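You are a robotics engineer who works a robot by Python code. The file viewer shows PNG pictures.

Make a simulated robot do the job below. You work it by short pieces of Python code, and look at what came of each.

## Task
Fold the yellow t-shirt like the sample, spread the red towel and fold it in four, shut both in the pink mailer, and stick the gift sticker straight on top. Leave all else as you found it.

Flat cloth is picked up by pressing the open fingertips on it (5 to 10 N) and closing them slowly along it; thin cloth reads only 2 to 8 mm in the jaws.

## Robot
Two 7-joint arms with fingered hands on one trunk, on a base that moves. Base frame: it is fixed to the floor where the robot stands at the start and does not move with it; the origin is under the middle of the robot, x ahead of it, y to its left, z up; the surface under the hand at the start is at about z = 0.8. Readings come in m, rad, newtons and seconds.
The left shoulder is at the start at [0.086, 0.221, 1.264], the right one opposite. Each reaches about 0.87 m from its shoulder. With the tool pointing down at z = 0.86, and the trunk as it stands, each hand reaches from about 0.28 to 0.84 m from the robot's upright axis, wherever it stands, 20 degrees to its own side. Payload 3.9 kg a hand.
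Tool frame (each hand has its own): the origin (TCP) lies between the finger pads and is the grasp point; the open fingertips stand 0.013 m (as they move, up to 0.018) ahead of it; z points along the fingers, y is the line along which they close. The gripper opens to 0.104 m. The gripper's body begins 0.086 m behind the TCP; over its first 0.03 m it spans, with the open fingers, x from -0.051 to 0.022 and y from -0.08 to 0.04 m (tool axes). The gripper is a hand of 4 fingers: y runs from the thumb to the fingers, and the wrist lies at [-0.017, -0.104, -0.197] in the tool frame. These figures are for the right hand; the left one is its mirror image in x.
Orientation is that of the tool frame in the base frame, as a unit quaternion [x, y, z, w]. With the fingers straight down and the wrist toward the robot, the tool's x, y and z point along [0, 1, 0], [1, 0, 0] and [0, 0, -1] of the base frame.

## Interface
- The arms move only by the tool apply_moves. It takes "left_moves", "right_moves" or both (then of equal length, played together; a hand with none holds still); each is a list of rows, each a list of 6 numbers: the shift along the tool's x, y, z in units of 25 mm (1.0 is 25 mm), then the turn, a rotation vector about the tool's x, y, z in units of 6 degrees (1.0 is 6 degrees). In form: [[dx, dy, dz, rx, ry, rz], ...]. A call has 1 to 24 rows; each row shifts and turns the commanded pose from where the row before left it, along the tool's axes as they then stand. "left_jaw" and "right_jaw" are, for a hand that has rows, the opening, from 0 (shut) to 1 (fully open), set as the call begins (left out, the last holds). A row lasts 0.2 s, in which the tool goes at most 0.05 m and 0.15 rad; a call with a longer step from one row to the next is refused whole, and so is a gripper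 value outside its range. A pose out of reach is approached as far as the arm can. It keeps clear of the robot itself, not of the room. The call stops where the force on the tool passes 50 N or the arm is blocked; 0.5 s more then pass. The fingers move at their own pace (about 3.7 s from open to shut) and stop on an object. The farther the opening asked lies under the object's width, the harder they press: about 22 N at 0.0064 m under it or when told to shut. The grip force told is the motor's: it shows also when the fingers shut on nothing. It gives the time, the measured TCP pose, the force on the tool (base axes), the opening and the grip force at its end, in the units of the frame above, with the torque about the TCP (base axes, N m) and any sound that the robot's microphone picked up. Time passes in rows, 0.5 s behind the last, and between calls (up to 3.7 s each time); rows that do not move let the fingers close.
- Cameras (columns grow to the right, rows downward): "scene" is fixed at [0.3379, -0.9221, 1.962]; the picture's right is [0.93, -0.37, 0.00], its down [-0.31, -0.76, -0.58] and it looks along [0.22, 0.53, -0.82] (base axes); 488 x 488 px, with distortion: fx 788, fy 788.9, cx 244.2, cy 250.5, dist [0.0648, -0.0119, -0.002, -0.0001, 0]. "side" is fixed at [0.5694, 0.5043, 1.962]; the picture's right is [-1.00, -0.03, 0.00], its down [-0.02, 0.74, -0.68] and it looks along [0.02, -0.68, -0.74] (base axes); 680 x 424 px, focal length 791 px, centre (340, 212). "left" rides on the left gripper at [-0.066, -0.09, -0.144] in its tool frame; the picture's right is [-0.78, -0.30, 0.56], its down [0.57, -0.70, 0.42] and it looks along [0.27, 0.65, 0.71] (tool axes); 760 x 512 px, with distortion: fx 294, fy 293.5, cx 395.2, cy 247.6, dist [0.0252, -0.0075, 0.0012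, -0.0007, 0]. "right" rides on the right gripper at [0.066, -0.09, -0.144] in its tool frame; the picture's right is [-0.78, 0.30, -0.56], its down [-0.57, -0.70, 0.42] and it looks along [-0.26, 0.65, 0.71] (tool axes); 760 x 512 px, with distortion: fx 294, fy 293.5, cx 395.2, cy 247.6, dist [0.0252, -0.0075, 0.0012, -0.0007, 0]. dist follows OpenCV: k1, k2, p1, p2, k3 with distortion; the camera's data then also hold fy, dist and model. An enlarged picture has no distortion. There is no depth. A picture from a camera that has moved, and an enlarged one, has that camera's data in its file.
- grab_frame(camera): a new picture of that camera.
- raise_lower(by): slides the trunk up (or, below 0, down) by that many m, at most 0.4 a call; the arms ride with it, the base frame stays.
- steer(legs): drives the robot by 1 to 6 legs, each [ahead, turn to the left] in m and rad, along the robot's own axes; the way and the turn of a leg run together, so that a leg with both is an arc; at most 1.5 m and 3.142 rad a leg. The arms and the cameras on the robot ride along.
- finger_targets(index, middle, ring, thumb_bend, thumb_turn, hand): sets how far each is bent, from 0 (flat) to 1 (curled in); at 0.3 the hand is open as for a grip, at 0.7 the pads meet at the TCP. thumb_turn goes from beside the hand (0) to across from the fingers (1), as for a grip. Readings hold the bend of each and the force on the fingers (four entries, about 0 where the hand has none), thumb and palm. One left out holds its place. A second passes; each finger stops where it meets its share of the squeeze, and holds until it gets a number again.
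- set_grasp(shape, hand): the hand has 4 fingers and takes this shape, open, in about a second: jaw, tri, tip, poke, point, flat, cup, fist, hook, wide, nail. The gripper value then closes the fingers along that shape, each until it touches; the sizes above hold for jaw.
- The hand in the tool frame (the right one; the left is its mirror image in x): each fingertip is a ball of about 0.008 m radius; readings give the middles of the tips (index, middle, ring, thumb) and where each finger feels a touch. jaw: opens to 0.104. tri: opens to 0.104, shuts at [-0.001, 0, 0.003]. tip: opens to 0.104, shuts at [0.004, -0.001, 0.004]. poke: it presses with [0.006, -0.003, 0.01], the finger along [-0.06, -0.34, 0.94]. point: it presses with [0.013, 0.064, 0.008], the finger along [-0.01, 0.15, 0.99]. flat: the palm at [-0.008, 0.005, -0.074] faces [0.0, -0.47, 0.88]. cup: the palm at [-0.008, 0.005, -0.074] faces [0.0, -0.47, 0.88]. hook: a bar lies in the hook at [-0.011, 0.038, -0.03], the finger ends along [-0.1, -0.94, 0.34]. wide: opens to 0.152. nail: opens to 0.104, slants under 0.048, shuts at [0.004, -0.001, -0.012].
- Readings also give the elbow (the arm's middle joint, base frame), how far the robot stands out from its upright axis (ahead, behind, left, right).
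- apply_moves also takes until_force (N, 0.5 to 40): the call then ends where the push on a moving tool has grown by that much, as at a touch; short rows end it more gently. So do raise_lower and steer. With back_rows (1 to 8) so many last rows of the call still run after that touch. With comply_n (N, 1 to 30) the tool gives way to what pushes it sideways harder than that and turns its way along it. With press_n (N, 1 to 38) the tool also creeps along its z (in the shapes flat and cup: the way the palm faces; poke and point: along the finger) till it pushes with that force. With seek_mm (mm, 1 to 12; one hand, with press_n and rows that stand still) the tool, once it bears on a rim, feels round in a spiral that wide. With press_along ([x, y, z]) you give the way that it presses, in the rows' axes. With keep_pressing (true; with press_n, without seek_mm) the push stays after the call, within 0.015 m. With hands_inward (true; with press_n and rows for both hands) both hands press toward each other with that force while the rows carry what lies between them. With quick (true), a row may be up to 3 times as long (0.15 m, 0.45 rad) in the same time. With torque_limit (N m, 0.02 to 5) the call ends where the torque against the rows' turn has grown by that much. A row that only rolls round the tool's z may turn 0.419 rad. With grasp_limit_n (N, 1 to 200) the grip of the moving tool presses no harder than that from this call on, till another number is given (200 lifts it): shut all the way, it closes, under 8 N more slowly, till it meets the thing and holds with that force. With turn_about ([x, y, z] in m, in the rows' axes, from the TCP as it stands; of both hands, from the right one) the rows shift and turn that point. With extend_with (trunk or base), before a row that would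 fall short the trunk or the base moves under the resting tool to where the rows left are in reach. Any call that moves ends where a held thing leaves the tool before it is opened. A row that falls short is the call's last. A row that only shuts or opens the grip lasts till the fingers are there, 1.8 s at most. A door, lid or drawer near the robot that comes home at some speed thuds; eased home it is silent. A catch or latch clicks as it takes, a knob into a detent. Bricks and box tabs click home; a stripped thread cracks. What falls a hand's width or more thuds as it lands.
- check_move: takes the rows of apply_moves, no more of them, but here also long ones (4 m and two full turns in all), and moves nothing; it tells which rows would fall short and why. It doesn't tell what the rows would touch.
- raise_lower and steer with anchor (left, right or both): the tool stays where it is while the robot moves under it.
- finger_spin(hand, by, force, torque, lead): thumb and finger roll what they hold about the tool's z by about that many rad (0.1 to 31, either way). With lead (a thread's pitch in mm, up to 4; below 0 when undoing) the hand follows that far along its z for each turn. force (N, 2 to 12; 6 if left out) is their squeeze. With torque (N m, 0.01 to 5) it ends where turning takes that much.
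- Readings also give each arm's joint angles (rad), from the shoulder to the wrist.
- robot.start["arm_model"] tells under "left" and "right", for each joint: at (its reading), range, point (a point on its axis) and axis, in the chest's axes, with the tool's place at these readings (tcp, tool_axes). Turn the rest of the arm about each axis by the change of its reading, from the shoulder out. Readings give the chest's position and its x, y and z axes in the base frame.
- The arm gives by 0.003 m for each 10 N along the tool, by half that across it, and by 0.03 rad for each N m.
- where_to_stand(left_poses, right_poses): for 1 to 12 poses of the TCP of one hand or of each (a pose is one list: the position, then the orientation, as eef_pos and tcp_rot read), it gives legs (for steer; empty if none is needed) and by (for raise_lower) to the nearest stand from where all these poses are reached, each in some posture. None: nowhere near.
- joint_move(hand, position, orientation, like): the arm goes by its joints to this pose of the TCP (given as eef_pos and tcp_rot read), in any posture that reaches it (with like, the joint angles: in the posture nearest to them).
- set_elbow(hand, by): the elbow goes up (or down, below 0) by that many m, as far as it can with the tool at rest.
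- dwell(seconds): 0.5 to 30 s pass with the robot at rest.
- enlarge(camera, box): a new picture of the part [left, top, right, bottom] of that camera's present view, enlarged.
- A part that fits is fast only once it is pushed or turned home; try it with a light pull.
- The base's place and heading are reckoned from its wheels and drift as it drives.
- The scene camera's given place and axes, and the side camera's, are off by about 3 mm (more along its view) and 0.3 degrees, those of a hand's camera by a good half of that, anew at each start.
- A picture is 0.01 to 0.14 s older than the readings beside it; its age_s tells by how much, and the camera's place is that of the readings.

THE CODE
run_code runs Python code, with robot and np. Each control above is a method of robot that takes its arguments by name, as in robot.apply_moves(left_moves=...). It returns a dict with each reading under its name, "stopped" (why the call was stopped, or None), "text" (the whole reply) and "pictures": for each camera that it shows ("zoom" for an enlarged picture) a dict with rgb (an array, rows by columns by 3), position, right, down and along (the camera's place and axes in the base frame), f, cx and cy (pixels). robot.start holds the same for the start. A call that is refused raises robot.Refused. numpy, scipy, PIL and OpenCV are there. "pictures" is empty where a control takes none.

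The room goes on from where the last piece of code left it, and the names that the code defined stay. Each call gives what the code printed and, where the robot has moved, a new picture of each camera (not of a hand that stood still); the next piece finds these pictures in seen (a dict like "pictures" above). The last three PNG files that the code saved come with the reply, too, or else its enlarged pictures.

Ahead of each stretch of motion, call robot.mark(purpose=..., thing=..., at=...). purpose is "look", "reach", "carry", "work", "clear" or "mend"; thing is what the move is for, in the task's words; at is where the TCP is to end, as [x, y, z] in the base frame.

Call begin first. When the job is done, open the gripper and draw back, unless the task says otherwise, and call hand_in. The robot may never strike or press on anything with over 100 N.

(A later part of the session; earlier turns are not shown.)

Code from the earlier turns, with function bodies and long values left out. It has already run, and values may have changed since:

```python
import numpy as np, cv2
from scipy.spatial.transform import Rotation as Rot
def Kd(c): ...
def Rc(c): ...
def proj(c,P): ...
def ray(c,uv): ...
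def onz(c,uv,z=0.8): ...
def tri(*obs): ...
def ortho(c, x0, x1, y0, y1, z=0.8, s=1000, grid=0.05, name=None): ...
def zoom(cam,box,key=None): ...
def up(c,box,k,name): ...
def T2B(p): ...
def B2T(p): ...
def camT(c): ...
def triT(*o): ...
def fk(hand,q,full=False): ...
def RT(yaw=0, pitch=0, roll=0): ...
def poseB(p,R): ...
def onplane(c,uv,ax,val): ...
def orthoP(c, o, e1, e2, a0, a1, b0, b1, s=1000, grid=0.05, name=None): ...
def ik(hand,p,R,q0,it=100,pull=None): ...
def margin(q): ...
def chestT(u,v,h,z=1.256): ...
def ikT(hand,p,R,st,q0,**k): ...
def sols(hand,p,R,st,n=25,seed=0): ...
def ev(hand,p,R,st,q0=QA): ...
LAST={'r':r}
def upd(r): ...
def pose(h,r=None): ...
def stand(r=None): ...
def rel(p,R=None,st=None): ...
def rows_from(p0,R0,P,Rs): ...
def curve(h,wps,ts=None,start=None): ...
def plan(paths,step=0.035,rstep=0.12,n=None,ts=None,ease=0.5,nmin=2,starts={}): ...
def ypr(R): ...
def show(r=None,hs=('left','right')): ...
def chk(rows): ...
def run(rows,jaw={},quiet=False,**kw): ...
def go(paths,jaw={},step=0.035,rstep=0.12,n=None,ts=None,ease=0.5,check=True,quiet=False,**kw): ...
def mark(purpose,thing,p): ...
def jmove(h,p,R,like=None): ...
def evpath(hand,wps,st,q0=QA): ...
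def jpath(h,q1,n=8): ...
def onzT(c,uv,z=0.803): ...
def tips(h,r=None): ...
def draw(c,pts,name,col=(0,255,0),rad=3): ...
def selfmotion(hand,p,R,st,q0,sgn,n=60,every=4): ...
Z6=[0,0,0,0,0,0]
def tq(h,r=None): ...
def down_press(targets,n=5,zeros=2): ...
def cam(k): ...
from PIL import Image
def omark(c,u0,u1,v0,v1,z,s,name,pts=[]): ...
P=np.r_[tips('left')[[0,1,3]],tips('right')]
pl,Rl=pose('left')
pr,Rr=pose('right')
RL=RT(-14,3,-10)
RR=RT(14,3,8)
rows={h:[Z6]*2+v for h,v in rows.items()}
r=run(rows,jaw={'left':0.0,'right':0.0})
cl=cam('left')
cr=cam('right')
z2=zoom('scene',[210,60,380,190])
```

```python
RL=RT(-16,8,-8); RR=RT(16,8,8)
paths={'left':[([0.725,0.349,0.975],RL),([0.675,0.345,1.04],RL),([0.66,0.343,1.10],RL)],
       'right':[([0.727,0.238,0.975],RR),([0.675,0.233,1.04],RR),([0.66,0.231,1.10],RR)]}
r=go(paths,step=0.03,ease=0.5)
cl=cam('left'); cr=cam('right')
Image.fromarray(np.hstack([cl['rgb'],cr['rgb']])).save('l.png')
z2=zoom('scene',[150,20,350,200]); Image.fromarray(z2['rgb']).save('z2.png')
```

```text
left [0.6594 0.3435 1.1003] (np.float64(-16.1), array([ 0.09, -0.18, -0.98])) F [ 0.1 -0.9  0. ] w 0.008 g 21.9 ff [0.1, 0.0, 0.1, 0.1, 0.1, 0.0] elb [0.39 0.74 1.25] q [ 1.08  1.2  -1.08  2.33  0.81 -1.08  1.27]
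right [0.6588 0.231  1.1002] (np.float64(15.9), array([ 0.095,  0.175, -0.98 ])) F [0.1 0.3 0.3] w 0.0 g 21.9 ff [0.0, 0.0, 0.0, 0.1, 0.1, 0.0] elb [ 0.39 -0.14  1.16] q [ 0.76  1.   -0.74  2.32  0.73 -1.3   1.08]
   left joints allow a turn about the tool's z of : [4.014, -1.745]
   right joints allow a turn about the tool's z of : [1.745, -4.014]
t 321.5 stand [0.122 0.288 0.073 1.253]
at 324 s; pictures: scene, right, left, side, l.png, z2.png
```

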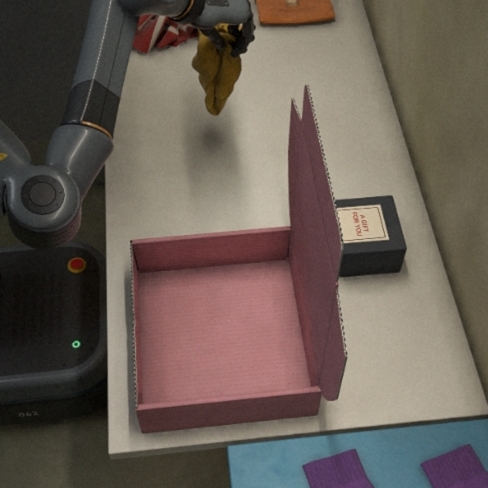

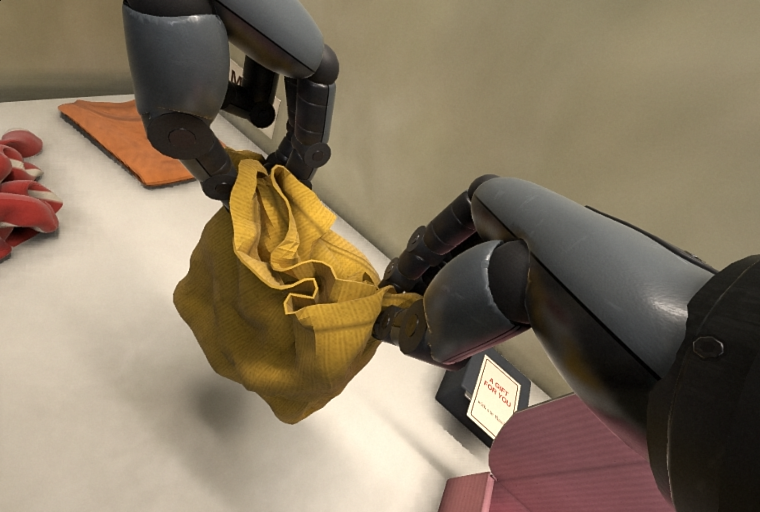

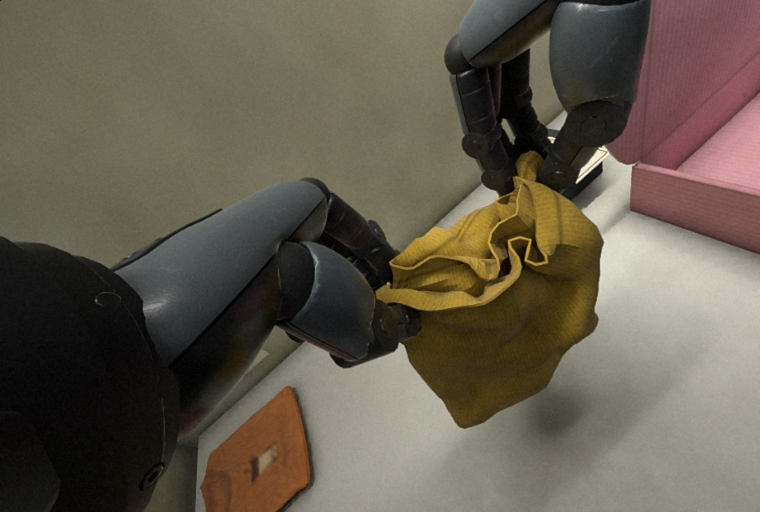

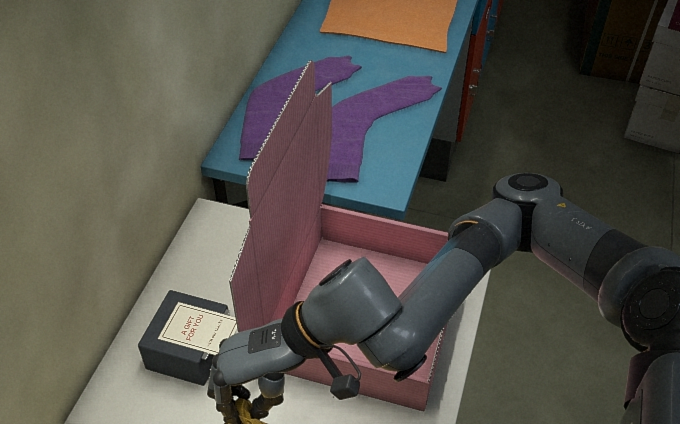

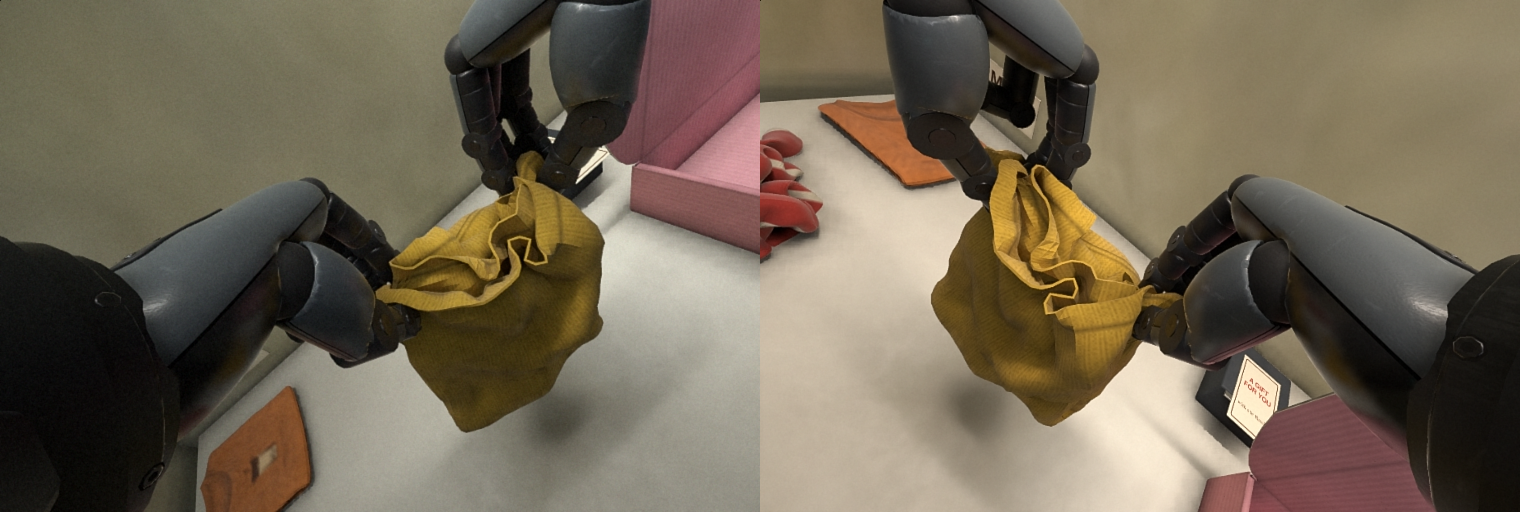

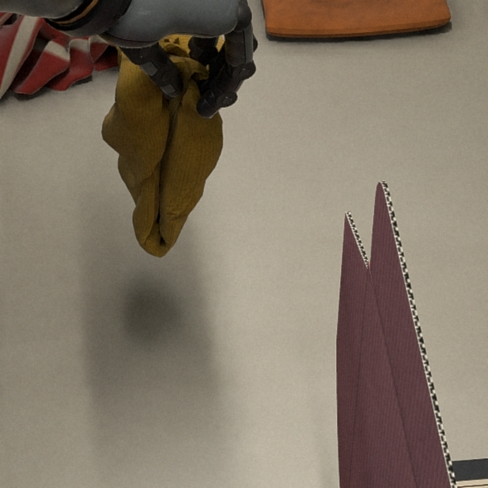

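```python
b1=triT((cl,(465,430)),(cr,(174,295))); b2=triT((cl,(600,322)),(cr,(292,423))); print(b1,b2)
if min(b1[0][2],b2[0][2])>0.905:
    mark('carry','yellow t-shirt',[0.615,0.067,1.10])
    r=upd(robot.steer(legs=[[0.0,-0.53]])); show(r)
    cl=cam('left'); cr=cam('right')
    Image.fromarray(np.hstack([cl['rgb'],cr['rgb']])).save('l.png')
```

```text
(array([0.6336, 0.375 , 0.9525]), [0.0015, 0.0015]) (array([0.6266, 0.224 , 0.942 ]), [0.0016, 0.0016])
left [0.6123 0.0612 1.1   ] (np.float64(-46.8), array([-0.014, -0.199, -0.98 ])) F [-0.1 -0.4 -0.2] w 0.0078 g 21.4 ff [0.1, 0.0, 0.0, 0.0, 0.0, 0.1] elb [0.58 0.54 1.25] q [ 1.08  1.2  -1.08  2.32  0.81 -1.08  1.27]
right [ 0.5533 -0.034   1.0995] (np.float64(-14.9), array([ 0.172,  0.102, -0.98 ])) F [0.4 0.2 0.5] w 0.0 g 22.0 ff [0.0, 0.0, 0.1, 0.0, 0.1, 0.0] elb [ 0.13 -0.21  1.16] q [ 0.76  1.   -0.74  2.32  0.72 -1.3   1.08]
t 327.4 stand [  0.123   0.292 -30.466   1.254]
at 328 s; pictures: scene, right, left, side, l.png
```

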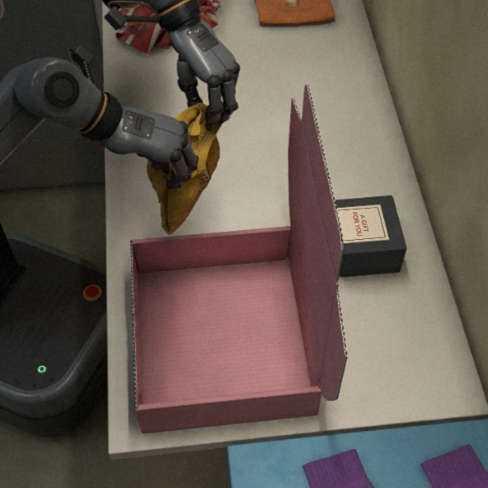

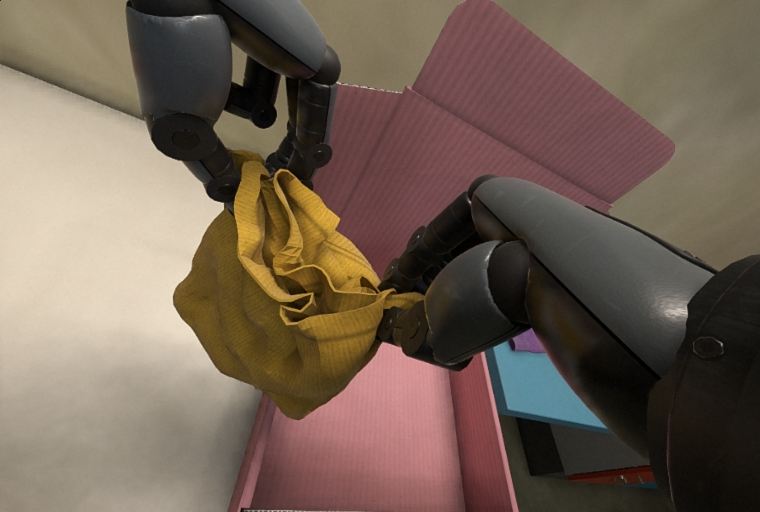

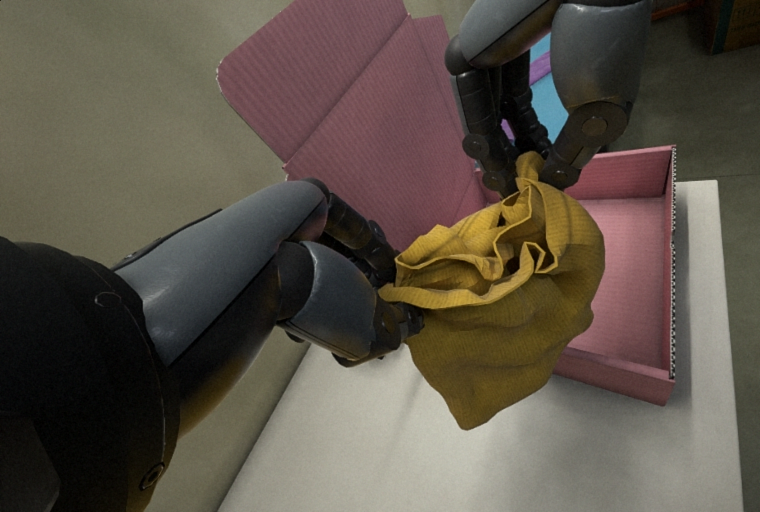

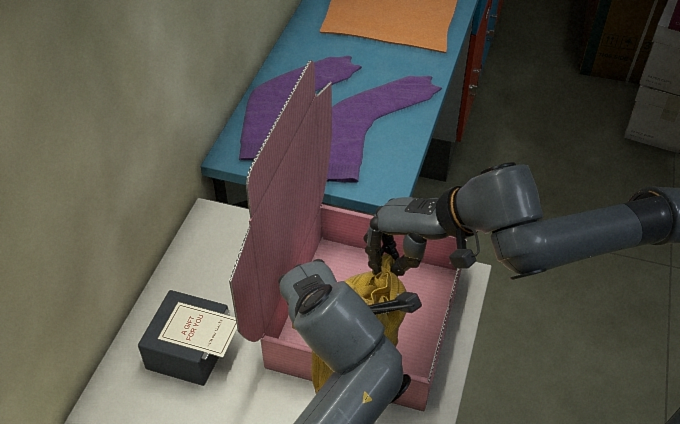

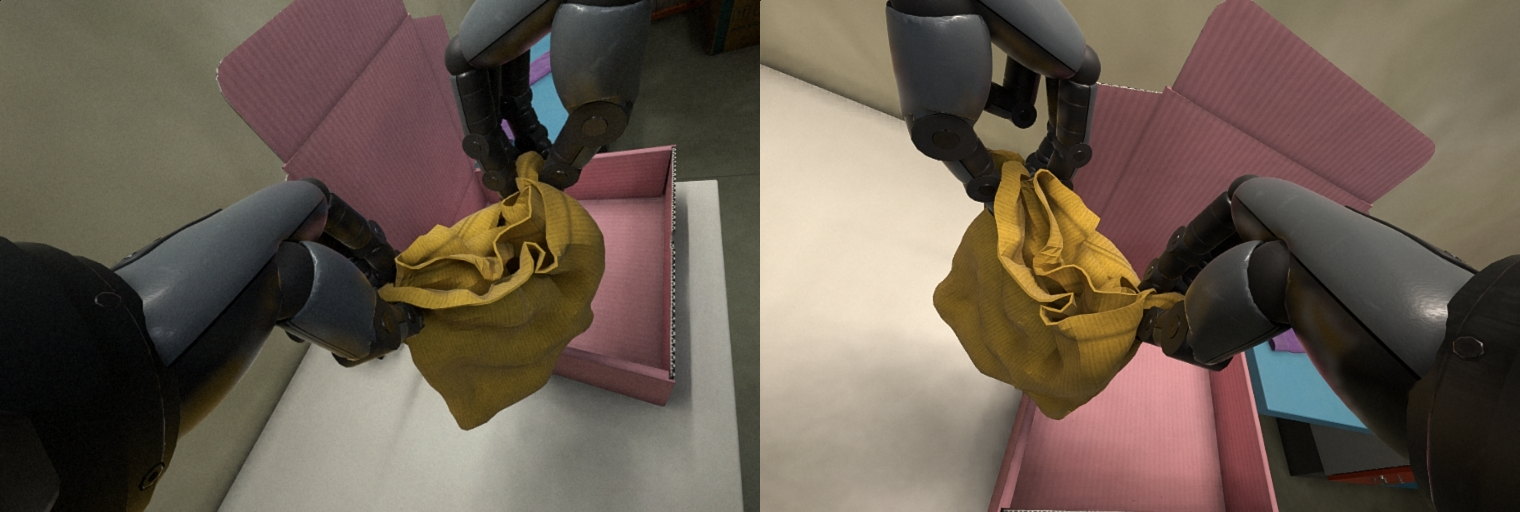

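```python
BOX=np.array([[0.470,-0.003,0.888],[0.470,-0.307,0.888],[0.744,-0.307,0.888],[0.744,-0.003,0.888],[0.470,-0.003,0.80],[0.744,-0.015,1.157],[0.744,-0.296,1.157],[0.418,-0.336,0.80]])
def drawim(c,pts,col=(0,255,0),rad=3,sc=1):
    im=np.ascontiguousarray(cv2.resize(c['rgb'],None,fx=sc,fy=sc,interpolation=cv2.INTER_CUBIC))
    for uv in proj(c,T2B(np.array(pts,float))):
        if abs(uv[0])<5000: cv2.circle(im,(int(round((uv[0]+0.5)*sc-0.5)),int(round((uv[1]+0.5)*sc-0.5))),rad,col,1)
    return im
Image.fromarray(drawim(cl,BOX,sc=2,rad=5)).save('l.png'); Image.fromarray(drawim(cr,BOX,sc=2,rad=5)).save('r.png')
sc_=cam('scene'); Image.fromarray(drawim(sc_,np.r_[BOX,tips('left'),tips('right')],sc=2,rad=5)).save('s.png')
print(onzT(cl,[(672,377),(675,146)],0.888))
st=stand(); ql=np.array(LAST['r']['left_joint angles']); qr=np.array(LAST['r']['right_joint angles'])
def RY(yaw,pitchT,roll):
    # yaw and roll as RT, then a pitch about the table's v axis (fingers tipped ahead)
    return Rot.from_euler('y',-pitchT,degrees=True).as_matrix()@RT(yaw,0,roll)
for yl,yr in ((-32,2),(-25,10)):
    evpath('left',[([0.66,-0.06,1.08],RY(yl,20,-6)),([0.695,-0.098,1.0],RY(yl,35,-5)),([0.66,-0.098,0.92],RY(yl,32,-5)),([0.575,-0.098,0.84],RY(yl,6,-4))],st,ql)
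    evpath('right',[([0.64,-0.17,1.08],RY(yr,20,6)),([0.695,-0.21,1.0],RY(yr,35,6)),([0.66,-0.21,0.92],RY(yr,32,6)),([0.575,-0.21,0.84],RY(yr,6,6))],st,qr)
```

```text
[[ 0.4729 -0.011   0.888 ]
 [ 0.4714 -0.3194  0.888 ]]
   left [ 0.66 -0.06  1.08] e0.000 m0.53 j6 axis0.45 elb[0.58 0.37 1.18] q[ 1.1  0.6 -1.2  1.8  0.3 -1.5  1.3]
   left [ 0.695 -0.098  1.   ] e0.000 m0.60 j2 axis0.38 elb[0.5  0.33 1.07] q[ 0.8  0.2 -1.   1.3 -0.3 -1.3  1.1]
   left [ 0.66  -0.098  0.92 ] e0.000 m0.50 j2 axis0.34 elb[0.46 0.33 1.04] q[ 0.7  0.1 -1.   1.2 -0.5 -1.2  1.2]
   left [ 0.575 -0.098  0.84 ] e0.000 m0.51 j2 axis0.34 elb[0.46 0.33 1.04] q[ 0.7  0.1 -1.1  1.3 -0.  -1.2  1.3]
   right [ 0.64 -0.17  1.08] e0.000 m0.69 j4 axis0.51 elb[ 0.13 -0.21  1.17] q[ 0.8  1.  -0.7  1.8  1.1 -0.7  0.3]
   right [ 0.695 -0.21   1.   ] e0.000 m1.03 j4 axis0.48 elb[ 0.15 -0.18  1.11] q[ 0.7  0.8 -0.7  1.5  1.2 -0.3 -0.1]
   right [ 0.66 -0.21  0.92] e0.000 m1.05 j4 axis0.46 elb[ 0.13 -0.17  1.08] q[ 0.5  0.7 -0.6  1.5  1.2 -0.4 -0.3]
   right [ 0.575 -0.21   0.84 ] e0.000 m1.01 j4 axis0.46 elb[ 0.11 -0.17  1.08] q[ 0.5  0.8 -0.7  1.5  1.1 -0.7 -0.1]
   left [ 0.66 -0.06  1.08] e0.000 m0.45 j6 axis0.44 elb[0.57 0.36 1.17] q[ 1.1  0.5 -1.1  1.7  0.3 -1.6  1.4]
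   left [ 0.695 -0.098  1.   ] e0.000 m0.54 j2 axis0.36 elb[0.49 0.32 1.07] q[ 0.8  0.1 -1.   1.3 -0.4 -1.3  1.2]
   left [ 0.66  -0.098  0.92 ] e0.000 m0.45 j2 axis0.33 elb[0.45 0.32 1.04] q[ 0.7  0.1 -1.   1.2 -0.6 -1.2  1.3]
   left [ 0.575 -0.098  0.84 ] e0.000 m0.46 j2 axis0.33 elb[0.45 0.32 1.04] q[ 0.7  0.1 -1.1  1.2 -0.1 -1.3  1.4]
   right [ 0.64 -0.17  1.08] e0.000 m0.74 j4 axis0.50 elb[ 0.14 -0.21  1.17] q[ 0.8  1.  -0.6  1.8  1.3 -0.8  0. ]
   right [ 0.695 -0.21   1.   ] e0.000 m1.02 j2 axis0.45 elb[ 0.17 -0.15  1.08] q[ 0.6  0.6 -0.4  1.4  1.3 -0.6 -0.5]
   right [ 0.66 -0.21  0.92] e0.000 m0.95 j2 axis0.42 elb[ 0.15 -0.13  1.05] q[ 0.5  0.5 -0.3  1.4  1.3 -0.6 -0.7]
   right [ 0.575 -0.21   0.84 ] e0.000 m1.08 j4 axis0.45 elb[ 0.13 -0.16  1.07] q[ 0.5  0.7 -0.6  1.4  1.2 -0.8 -0.3]
at 328 s; pictures: l.png, r.png, s.png
```

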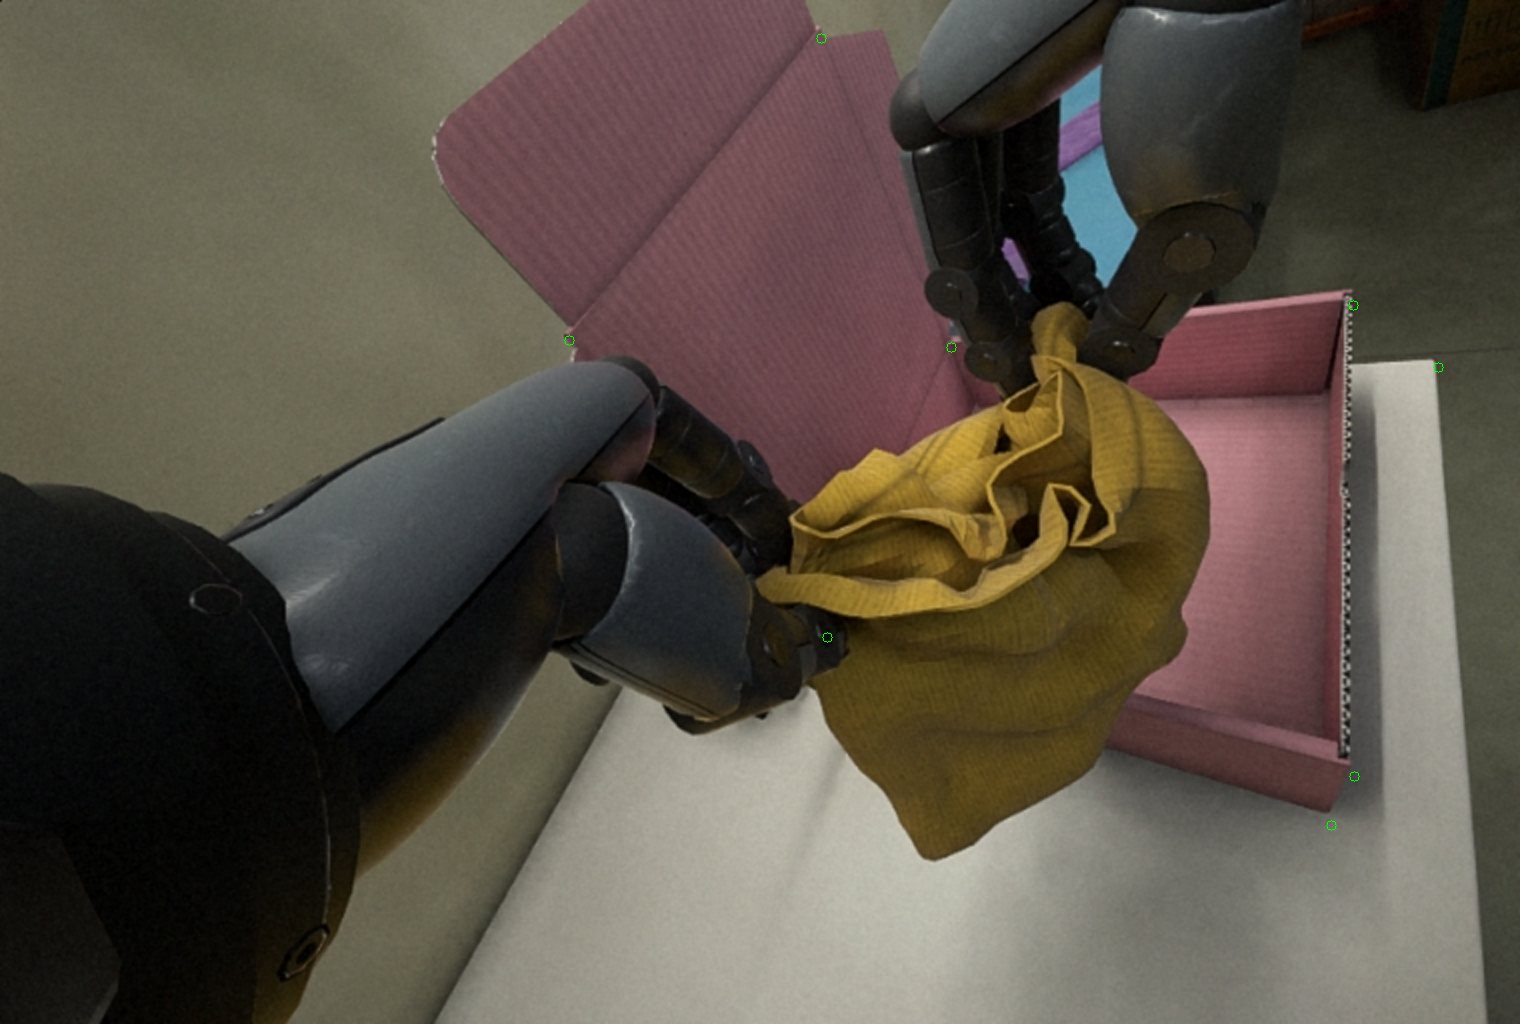

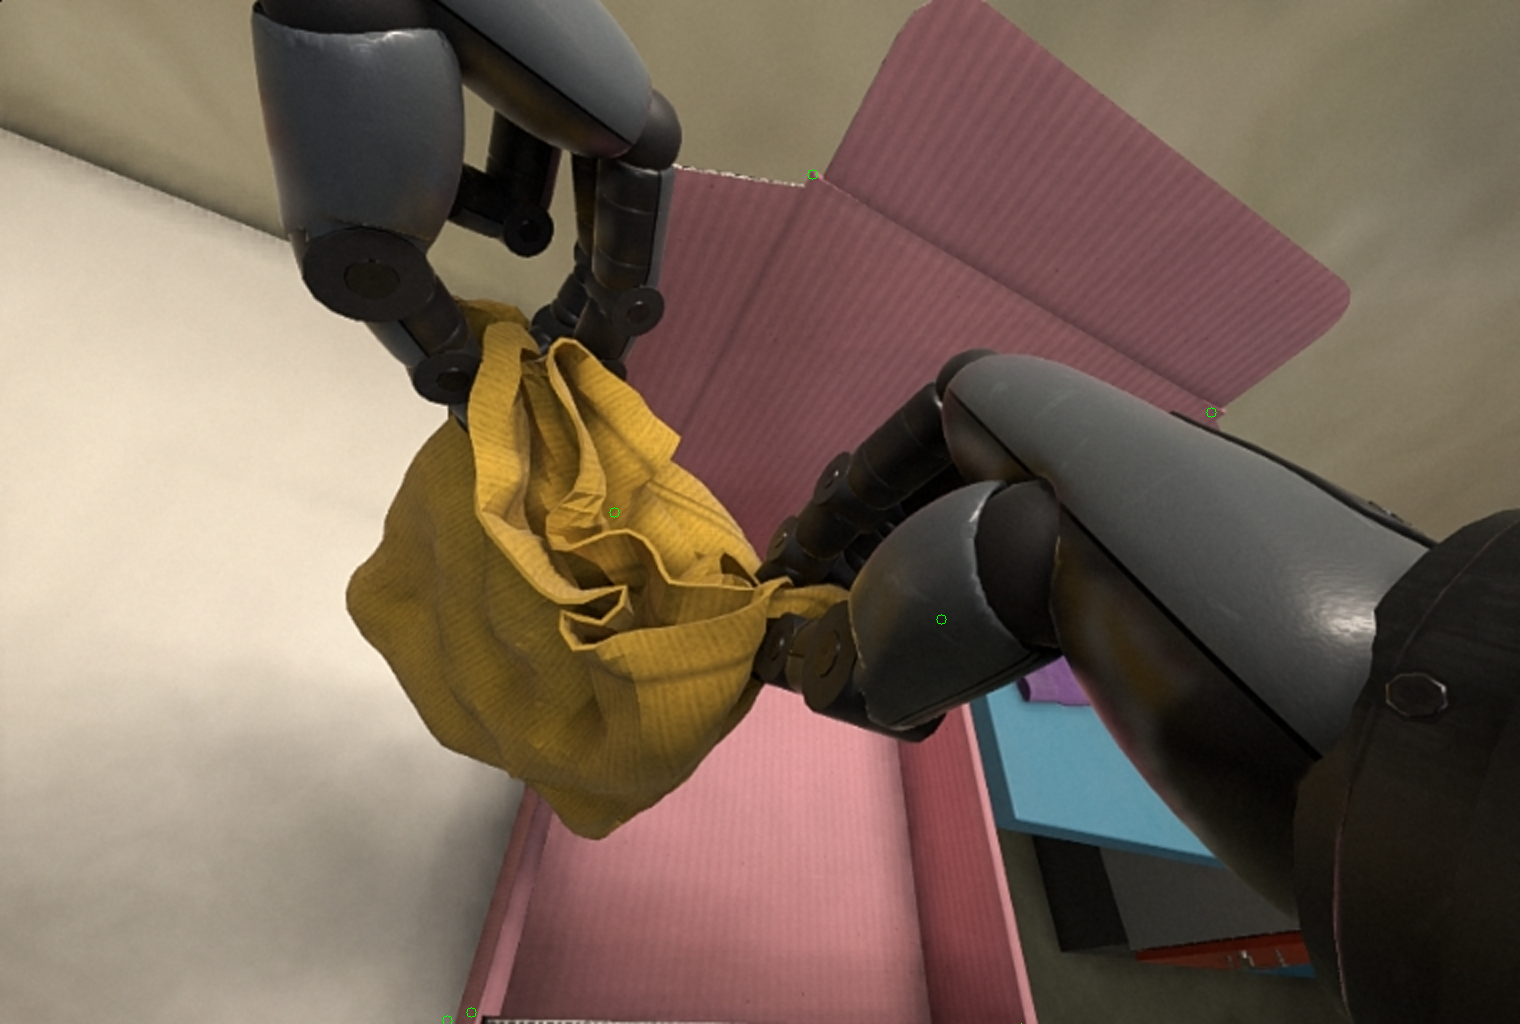

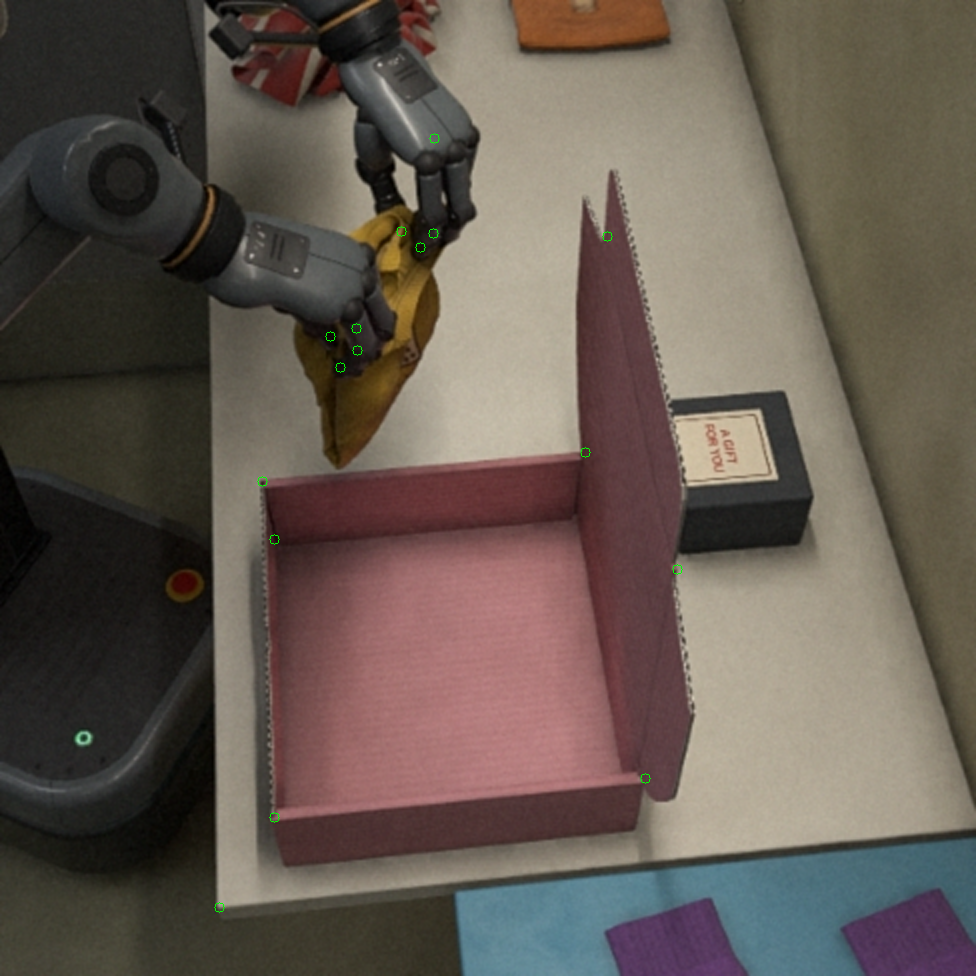

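```python
yl,yr=-30,4
paths={'left':[([0.652,-0.03,1.095],RY(-38,14,-7)),([0.680,-0.098,1.065],RY(yl,28,-6)),([0.688,-0.105,0.985],RY(yl,38,-5))],
       'right':[([0.618,-0.136,1.095],RY(-5,14,7)),([0.675,-0.210,1.065],RY(yr,28,7)),([0.688,-0.217,0.985],RY(yr,38,6))]}
mark('carry','yellow t-shirt',[0.575,-0.105,0.838])
r=go(paths,step=0.028,ts=[0.36,0.72,1.0],ease=0.5)
cl=cam('left'); cr=cam('right')
Image.fromarray(np.hstack([cl['rgb'],cr['rgb']])).save('l.png')
z2=zoom('scene',[150,200,370,420]); Image.fromarray(z2['rgb']).save('z2.png')
z3=zoom('side',[200,170,500,420]); Image.fromarray(z3['rgb']).save('z3.png')
```

```text
left [ 0.6869 -0.1058  0.9855] (np.float64(-36.6), array([ 0.578, -0.079, -0.812])) F [ 0.4 -0.9  0.1] w 0.0063 g 22.1 ff [0.1, 0.0, 0.0, 0.0, 0.0, 0.1] elb [0.56 0.31 1.18] q [ 1.27  0.38 -1.62  1.4   0.06 -1.34  1.68]
right [ 0.6878 -0.2173  0.9843] (np.float64(5.2), array([ 0.603,  0.108, -0.79 ])) F [-0.5  0.5  0.7] w 0.0 g 22.2 ff [0.1, 0.0, 0.0, 0.1, 0.1, 0.0] elb [ 0.15 -0.19  1.12] q [ 0.68  0.83 -0.71  1.46  1.44 -0.28 -0.36]
   left joints allow a turn about the tool's z of : [1.396, -1.047]
   right joints allow a turn about the tool's z of : [0.0, 0.0]
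t 331.4 stand [  0.123   0.292 -30.466   1.253]
at 332 s; pictures: scene, right, left, side, l.png, z2.png, z3.png
```

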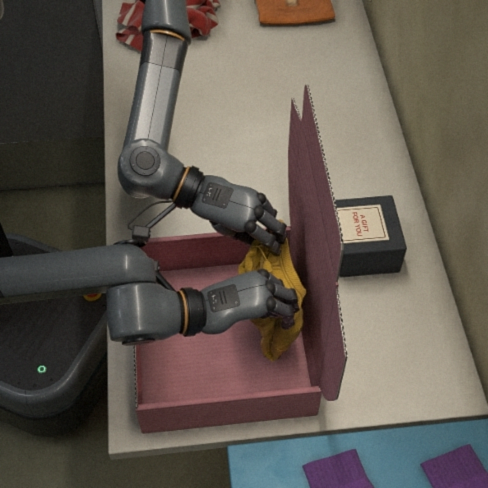

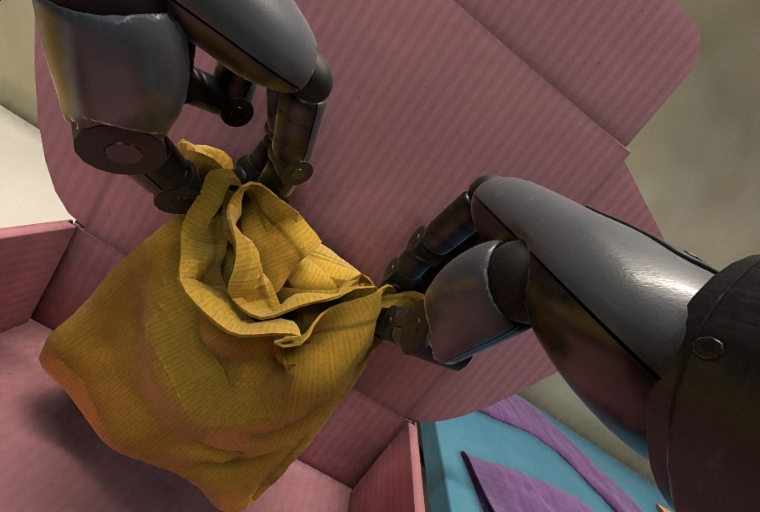

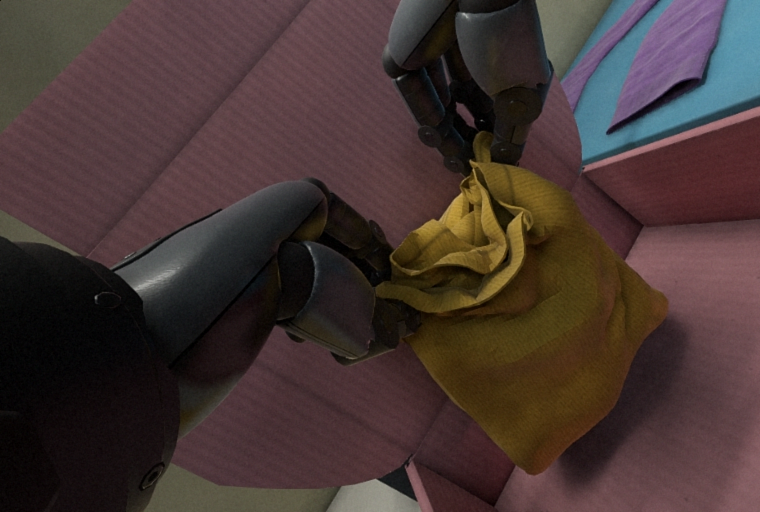

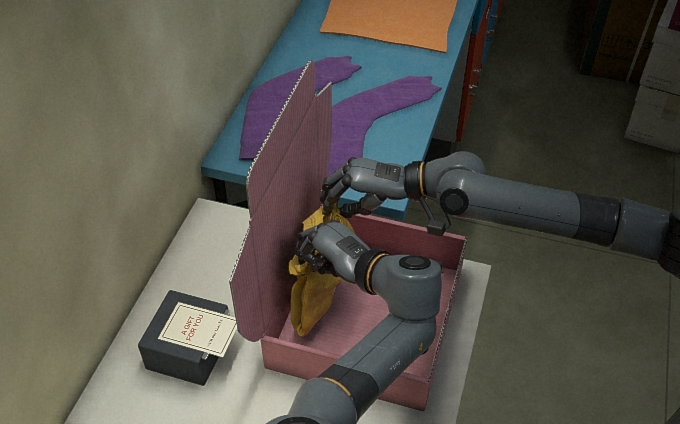

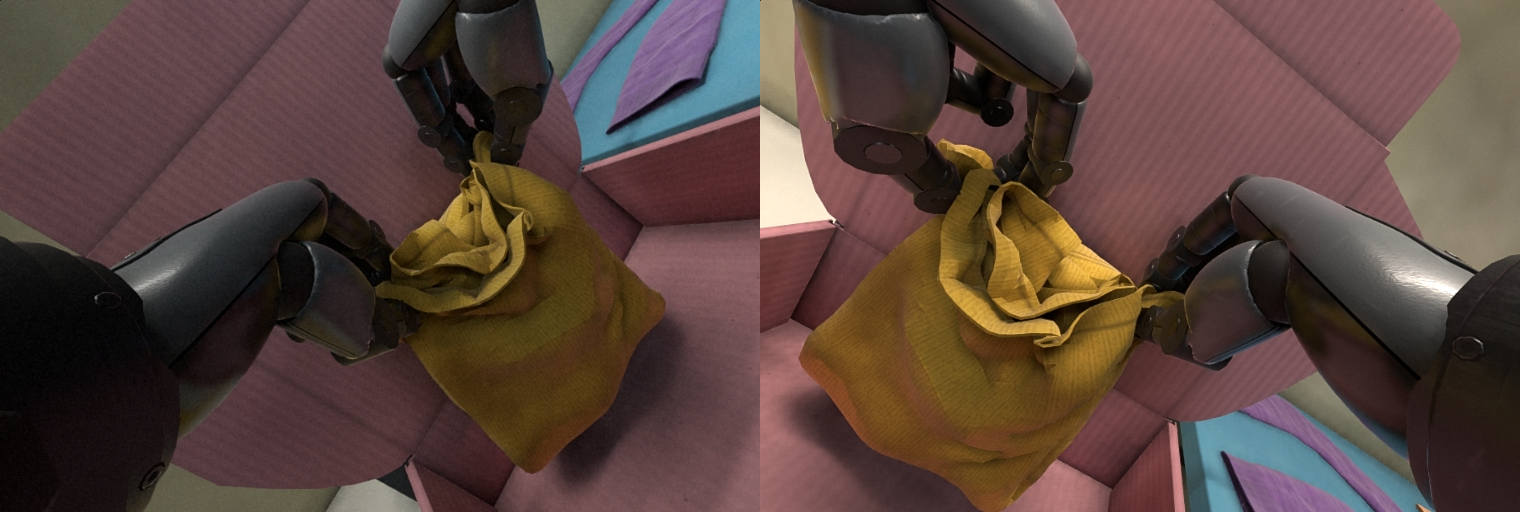

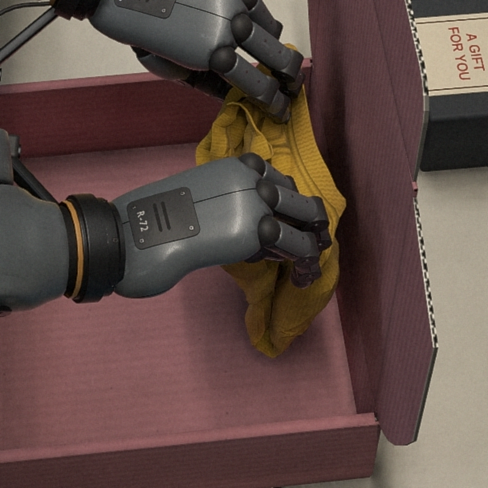

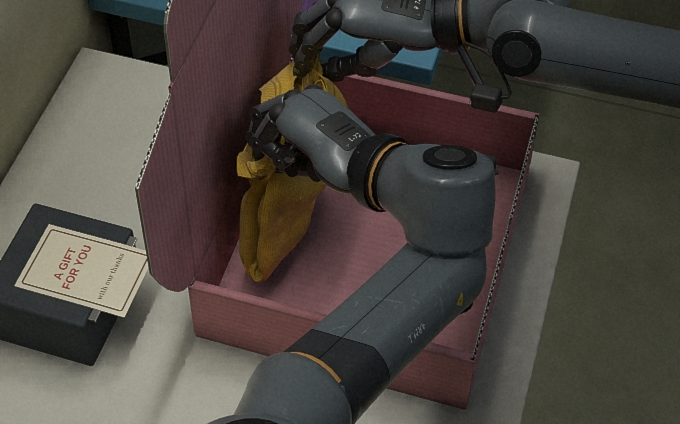

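```python
print(triT((cl,(533,472)),(cr,(42,358))),triT((cl,(666,303)),(cr,(243,510))))
paths={'left':[([0.684,-0.105,0.958],RY(yl,38,-5)),([0.660,-0.105,0.922],RY(yl,32,-5)),([0.625,-0.105,0.885],RY(yl,22,-5))],
       'right':[([0.684,-0.217,0.958],RY(yr,38,6)),([0.660,-0.217,0.922],RY(yr,32,6)),([0.625,-0.217,0.885],RY(yr,22,6))]}
r=go(paths,step=0.02,ease=0.3)
cl=cam('left'); cr=cam('right')
Image.fromarray(np.hstack([cl['rgb'],cr['rgb']])).save('l.png')
z2=zoom('scene',[120,210,340,430]); Image.fromarray(z2['rgb']).save('z2.png')
z3=zoom('side',[200,170,500,420]); Image.fromarray(z3['rgb']).save('z3.png')
```

```text
(array([ 0.6812, -0.0692,  0.8476]), [0.004, 0.004]) (array([ 0.6792, -0.2192,  0.8171]), [0.0033, 0.0033])
left [ 0.6245 -0.1056  0.8849] (np.float64(-31.6), array([ 0.333, -0.075, -0.94 ])) F [ 0.2 -1.1  0. ] w 0.0063 g 21.5 ff [0.0, 0.0, 0.0, 0.0, 0.0, 0.0] elb [0.54 0.31 1.14] q [ 1.13  0.28 -1.6   1.34  0.15 -1.26  1.74]
right [ 0.6258 -0.2172  0.8852] (np.float64(4.0), array([ 0.373,  0.097, -0.923])) F [-0.4  0.4  0.6] w 0.0 g 21.8 ff [0.0, 0.0, 0.0, 0.1, 0.0, 0.0] elb [ 0.12 -0.19  1.11] q [ 0.59  0.86 -0.79  1.48  1.26 -0.4  -0.18]
   left joints allow a turn about the tool's z of : [1.571, -0.873]
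   right joints allow a turn about the tool's z of : [0.0, 0.0]
t 334.1 stand [  0.123   0.292 -30.466   1.254]
at 338 s; pictures: scene, right, left, side, l.png, z2.png, z3.png
```

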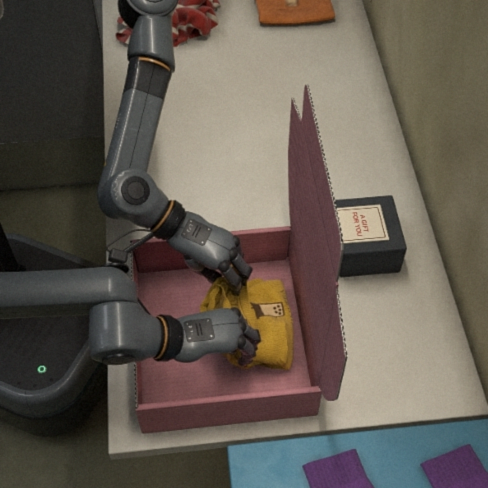

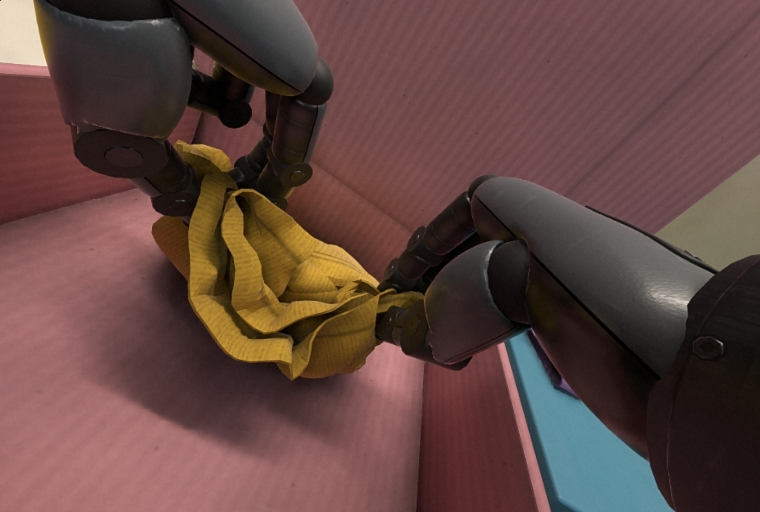

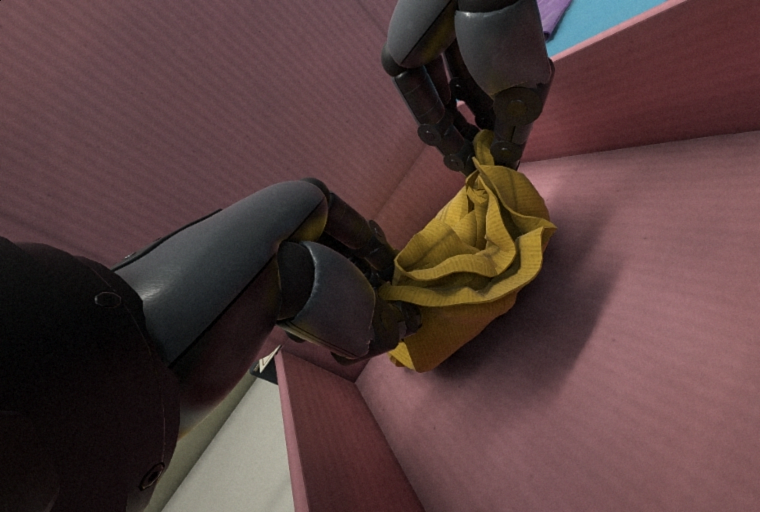

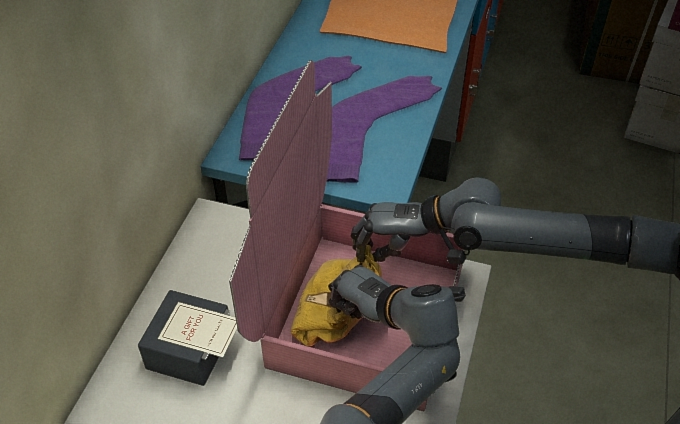

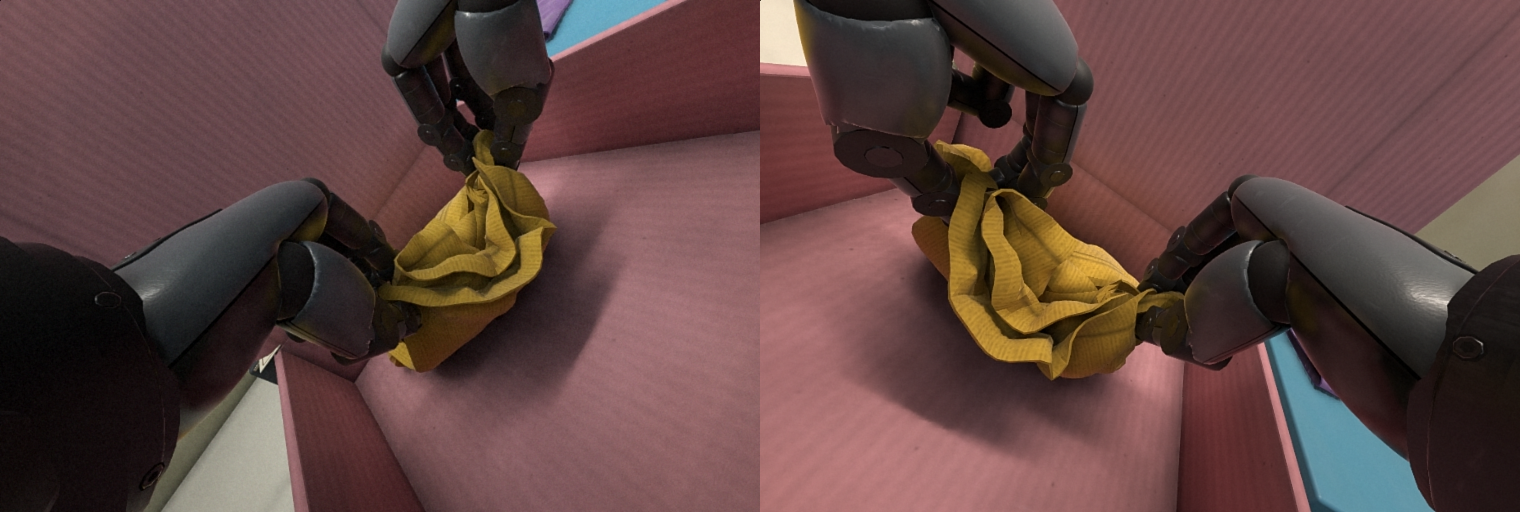

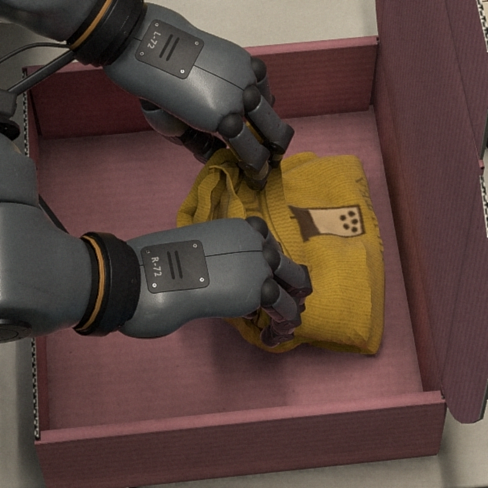

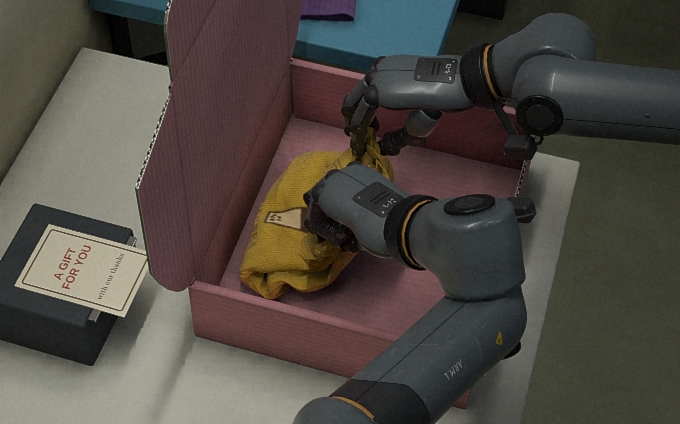

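```python
print(pose('left')[0],pose('right')[0])
mark('carry','yellow t-shirt',[0.565,-0.103,0.838])
paths={'left':[([0.590,-0.104,0.858],RY(yl,11,-4)),([0.565,-0.103,0.838],RY(yl,3,-3))],
       'right':[([0.590,-0.218,0.858],RY(yr,11,6)),([0.565,-0.219,0.838],RY(yr,3,6))]}
r=go(paths,step=0.02,ease=0.3)
cl=cam('left'); cr=cam('right')
Image.fromarray(np.hstack([cl['rgb'],cr['rgb']])).save('l.png')
z2=zoom('scene',[120,210,340,430]); omark(z2,0.44,0.78,-0.33,0.02,0.82,1800,'o1.png')
z3=zoom('side',[200,170,500,420]); Image.fromarray(z3['rgb']).save('z3.png')
```

```text
[ 0.6245 -0.1056  0.8849] [ 0.6258 -0.2172  0.8852]
left [ 0.5655 -0.1031  0.8382] (np.float64(-30.1), array([ 0.025, -0.049, -0.998])) F [ 1.2 -1.8  1.2] w 0.0061 g 21.6 ff [0.1, 0.1, 0.0, 0.1, 0.0, 0.1] elb [0.53 0.31 1.12] q [ 1.06  0.26 -1.53  1.36  0.37 -1.18  1.69]
right [ 0.5645 -0.219   0.839 ] (np.float64(4.1), array([ 0.045,  0.11 , -0.993])) F [0.4 1.3 1.2] w 0.0 g 21.9 ff [0.0, 0.1, 0.0, 0.0, 0.0, 0.1] elb [ 0.12 -0.2   1.12] q [ 0.63  0.91 -0.87  1.49  1.25 -0.67 -0.08]
   left joints allow a turn about the tool's z of : [1.047, -0.873]
   right joints allow a turn about the tool's z of : [0.524, -1.047]
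t 340.6 stand [  0.123   0.292 -30.466   1.253]
at 344 s; pictures: scene, right, left, side, l.png, o1.png, z3.png
```

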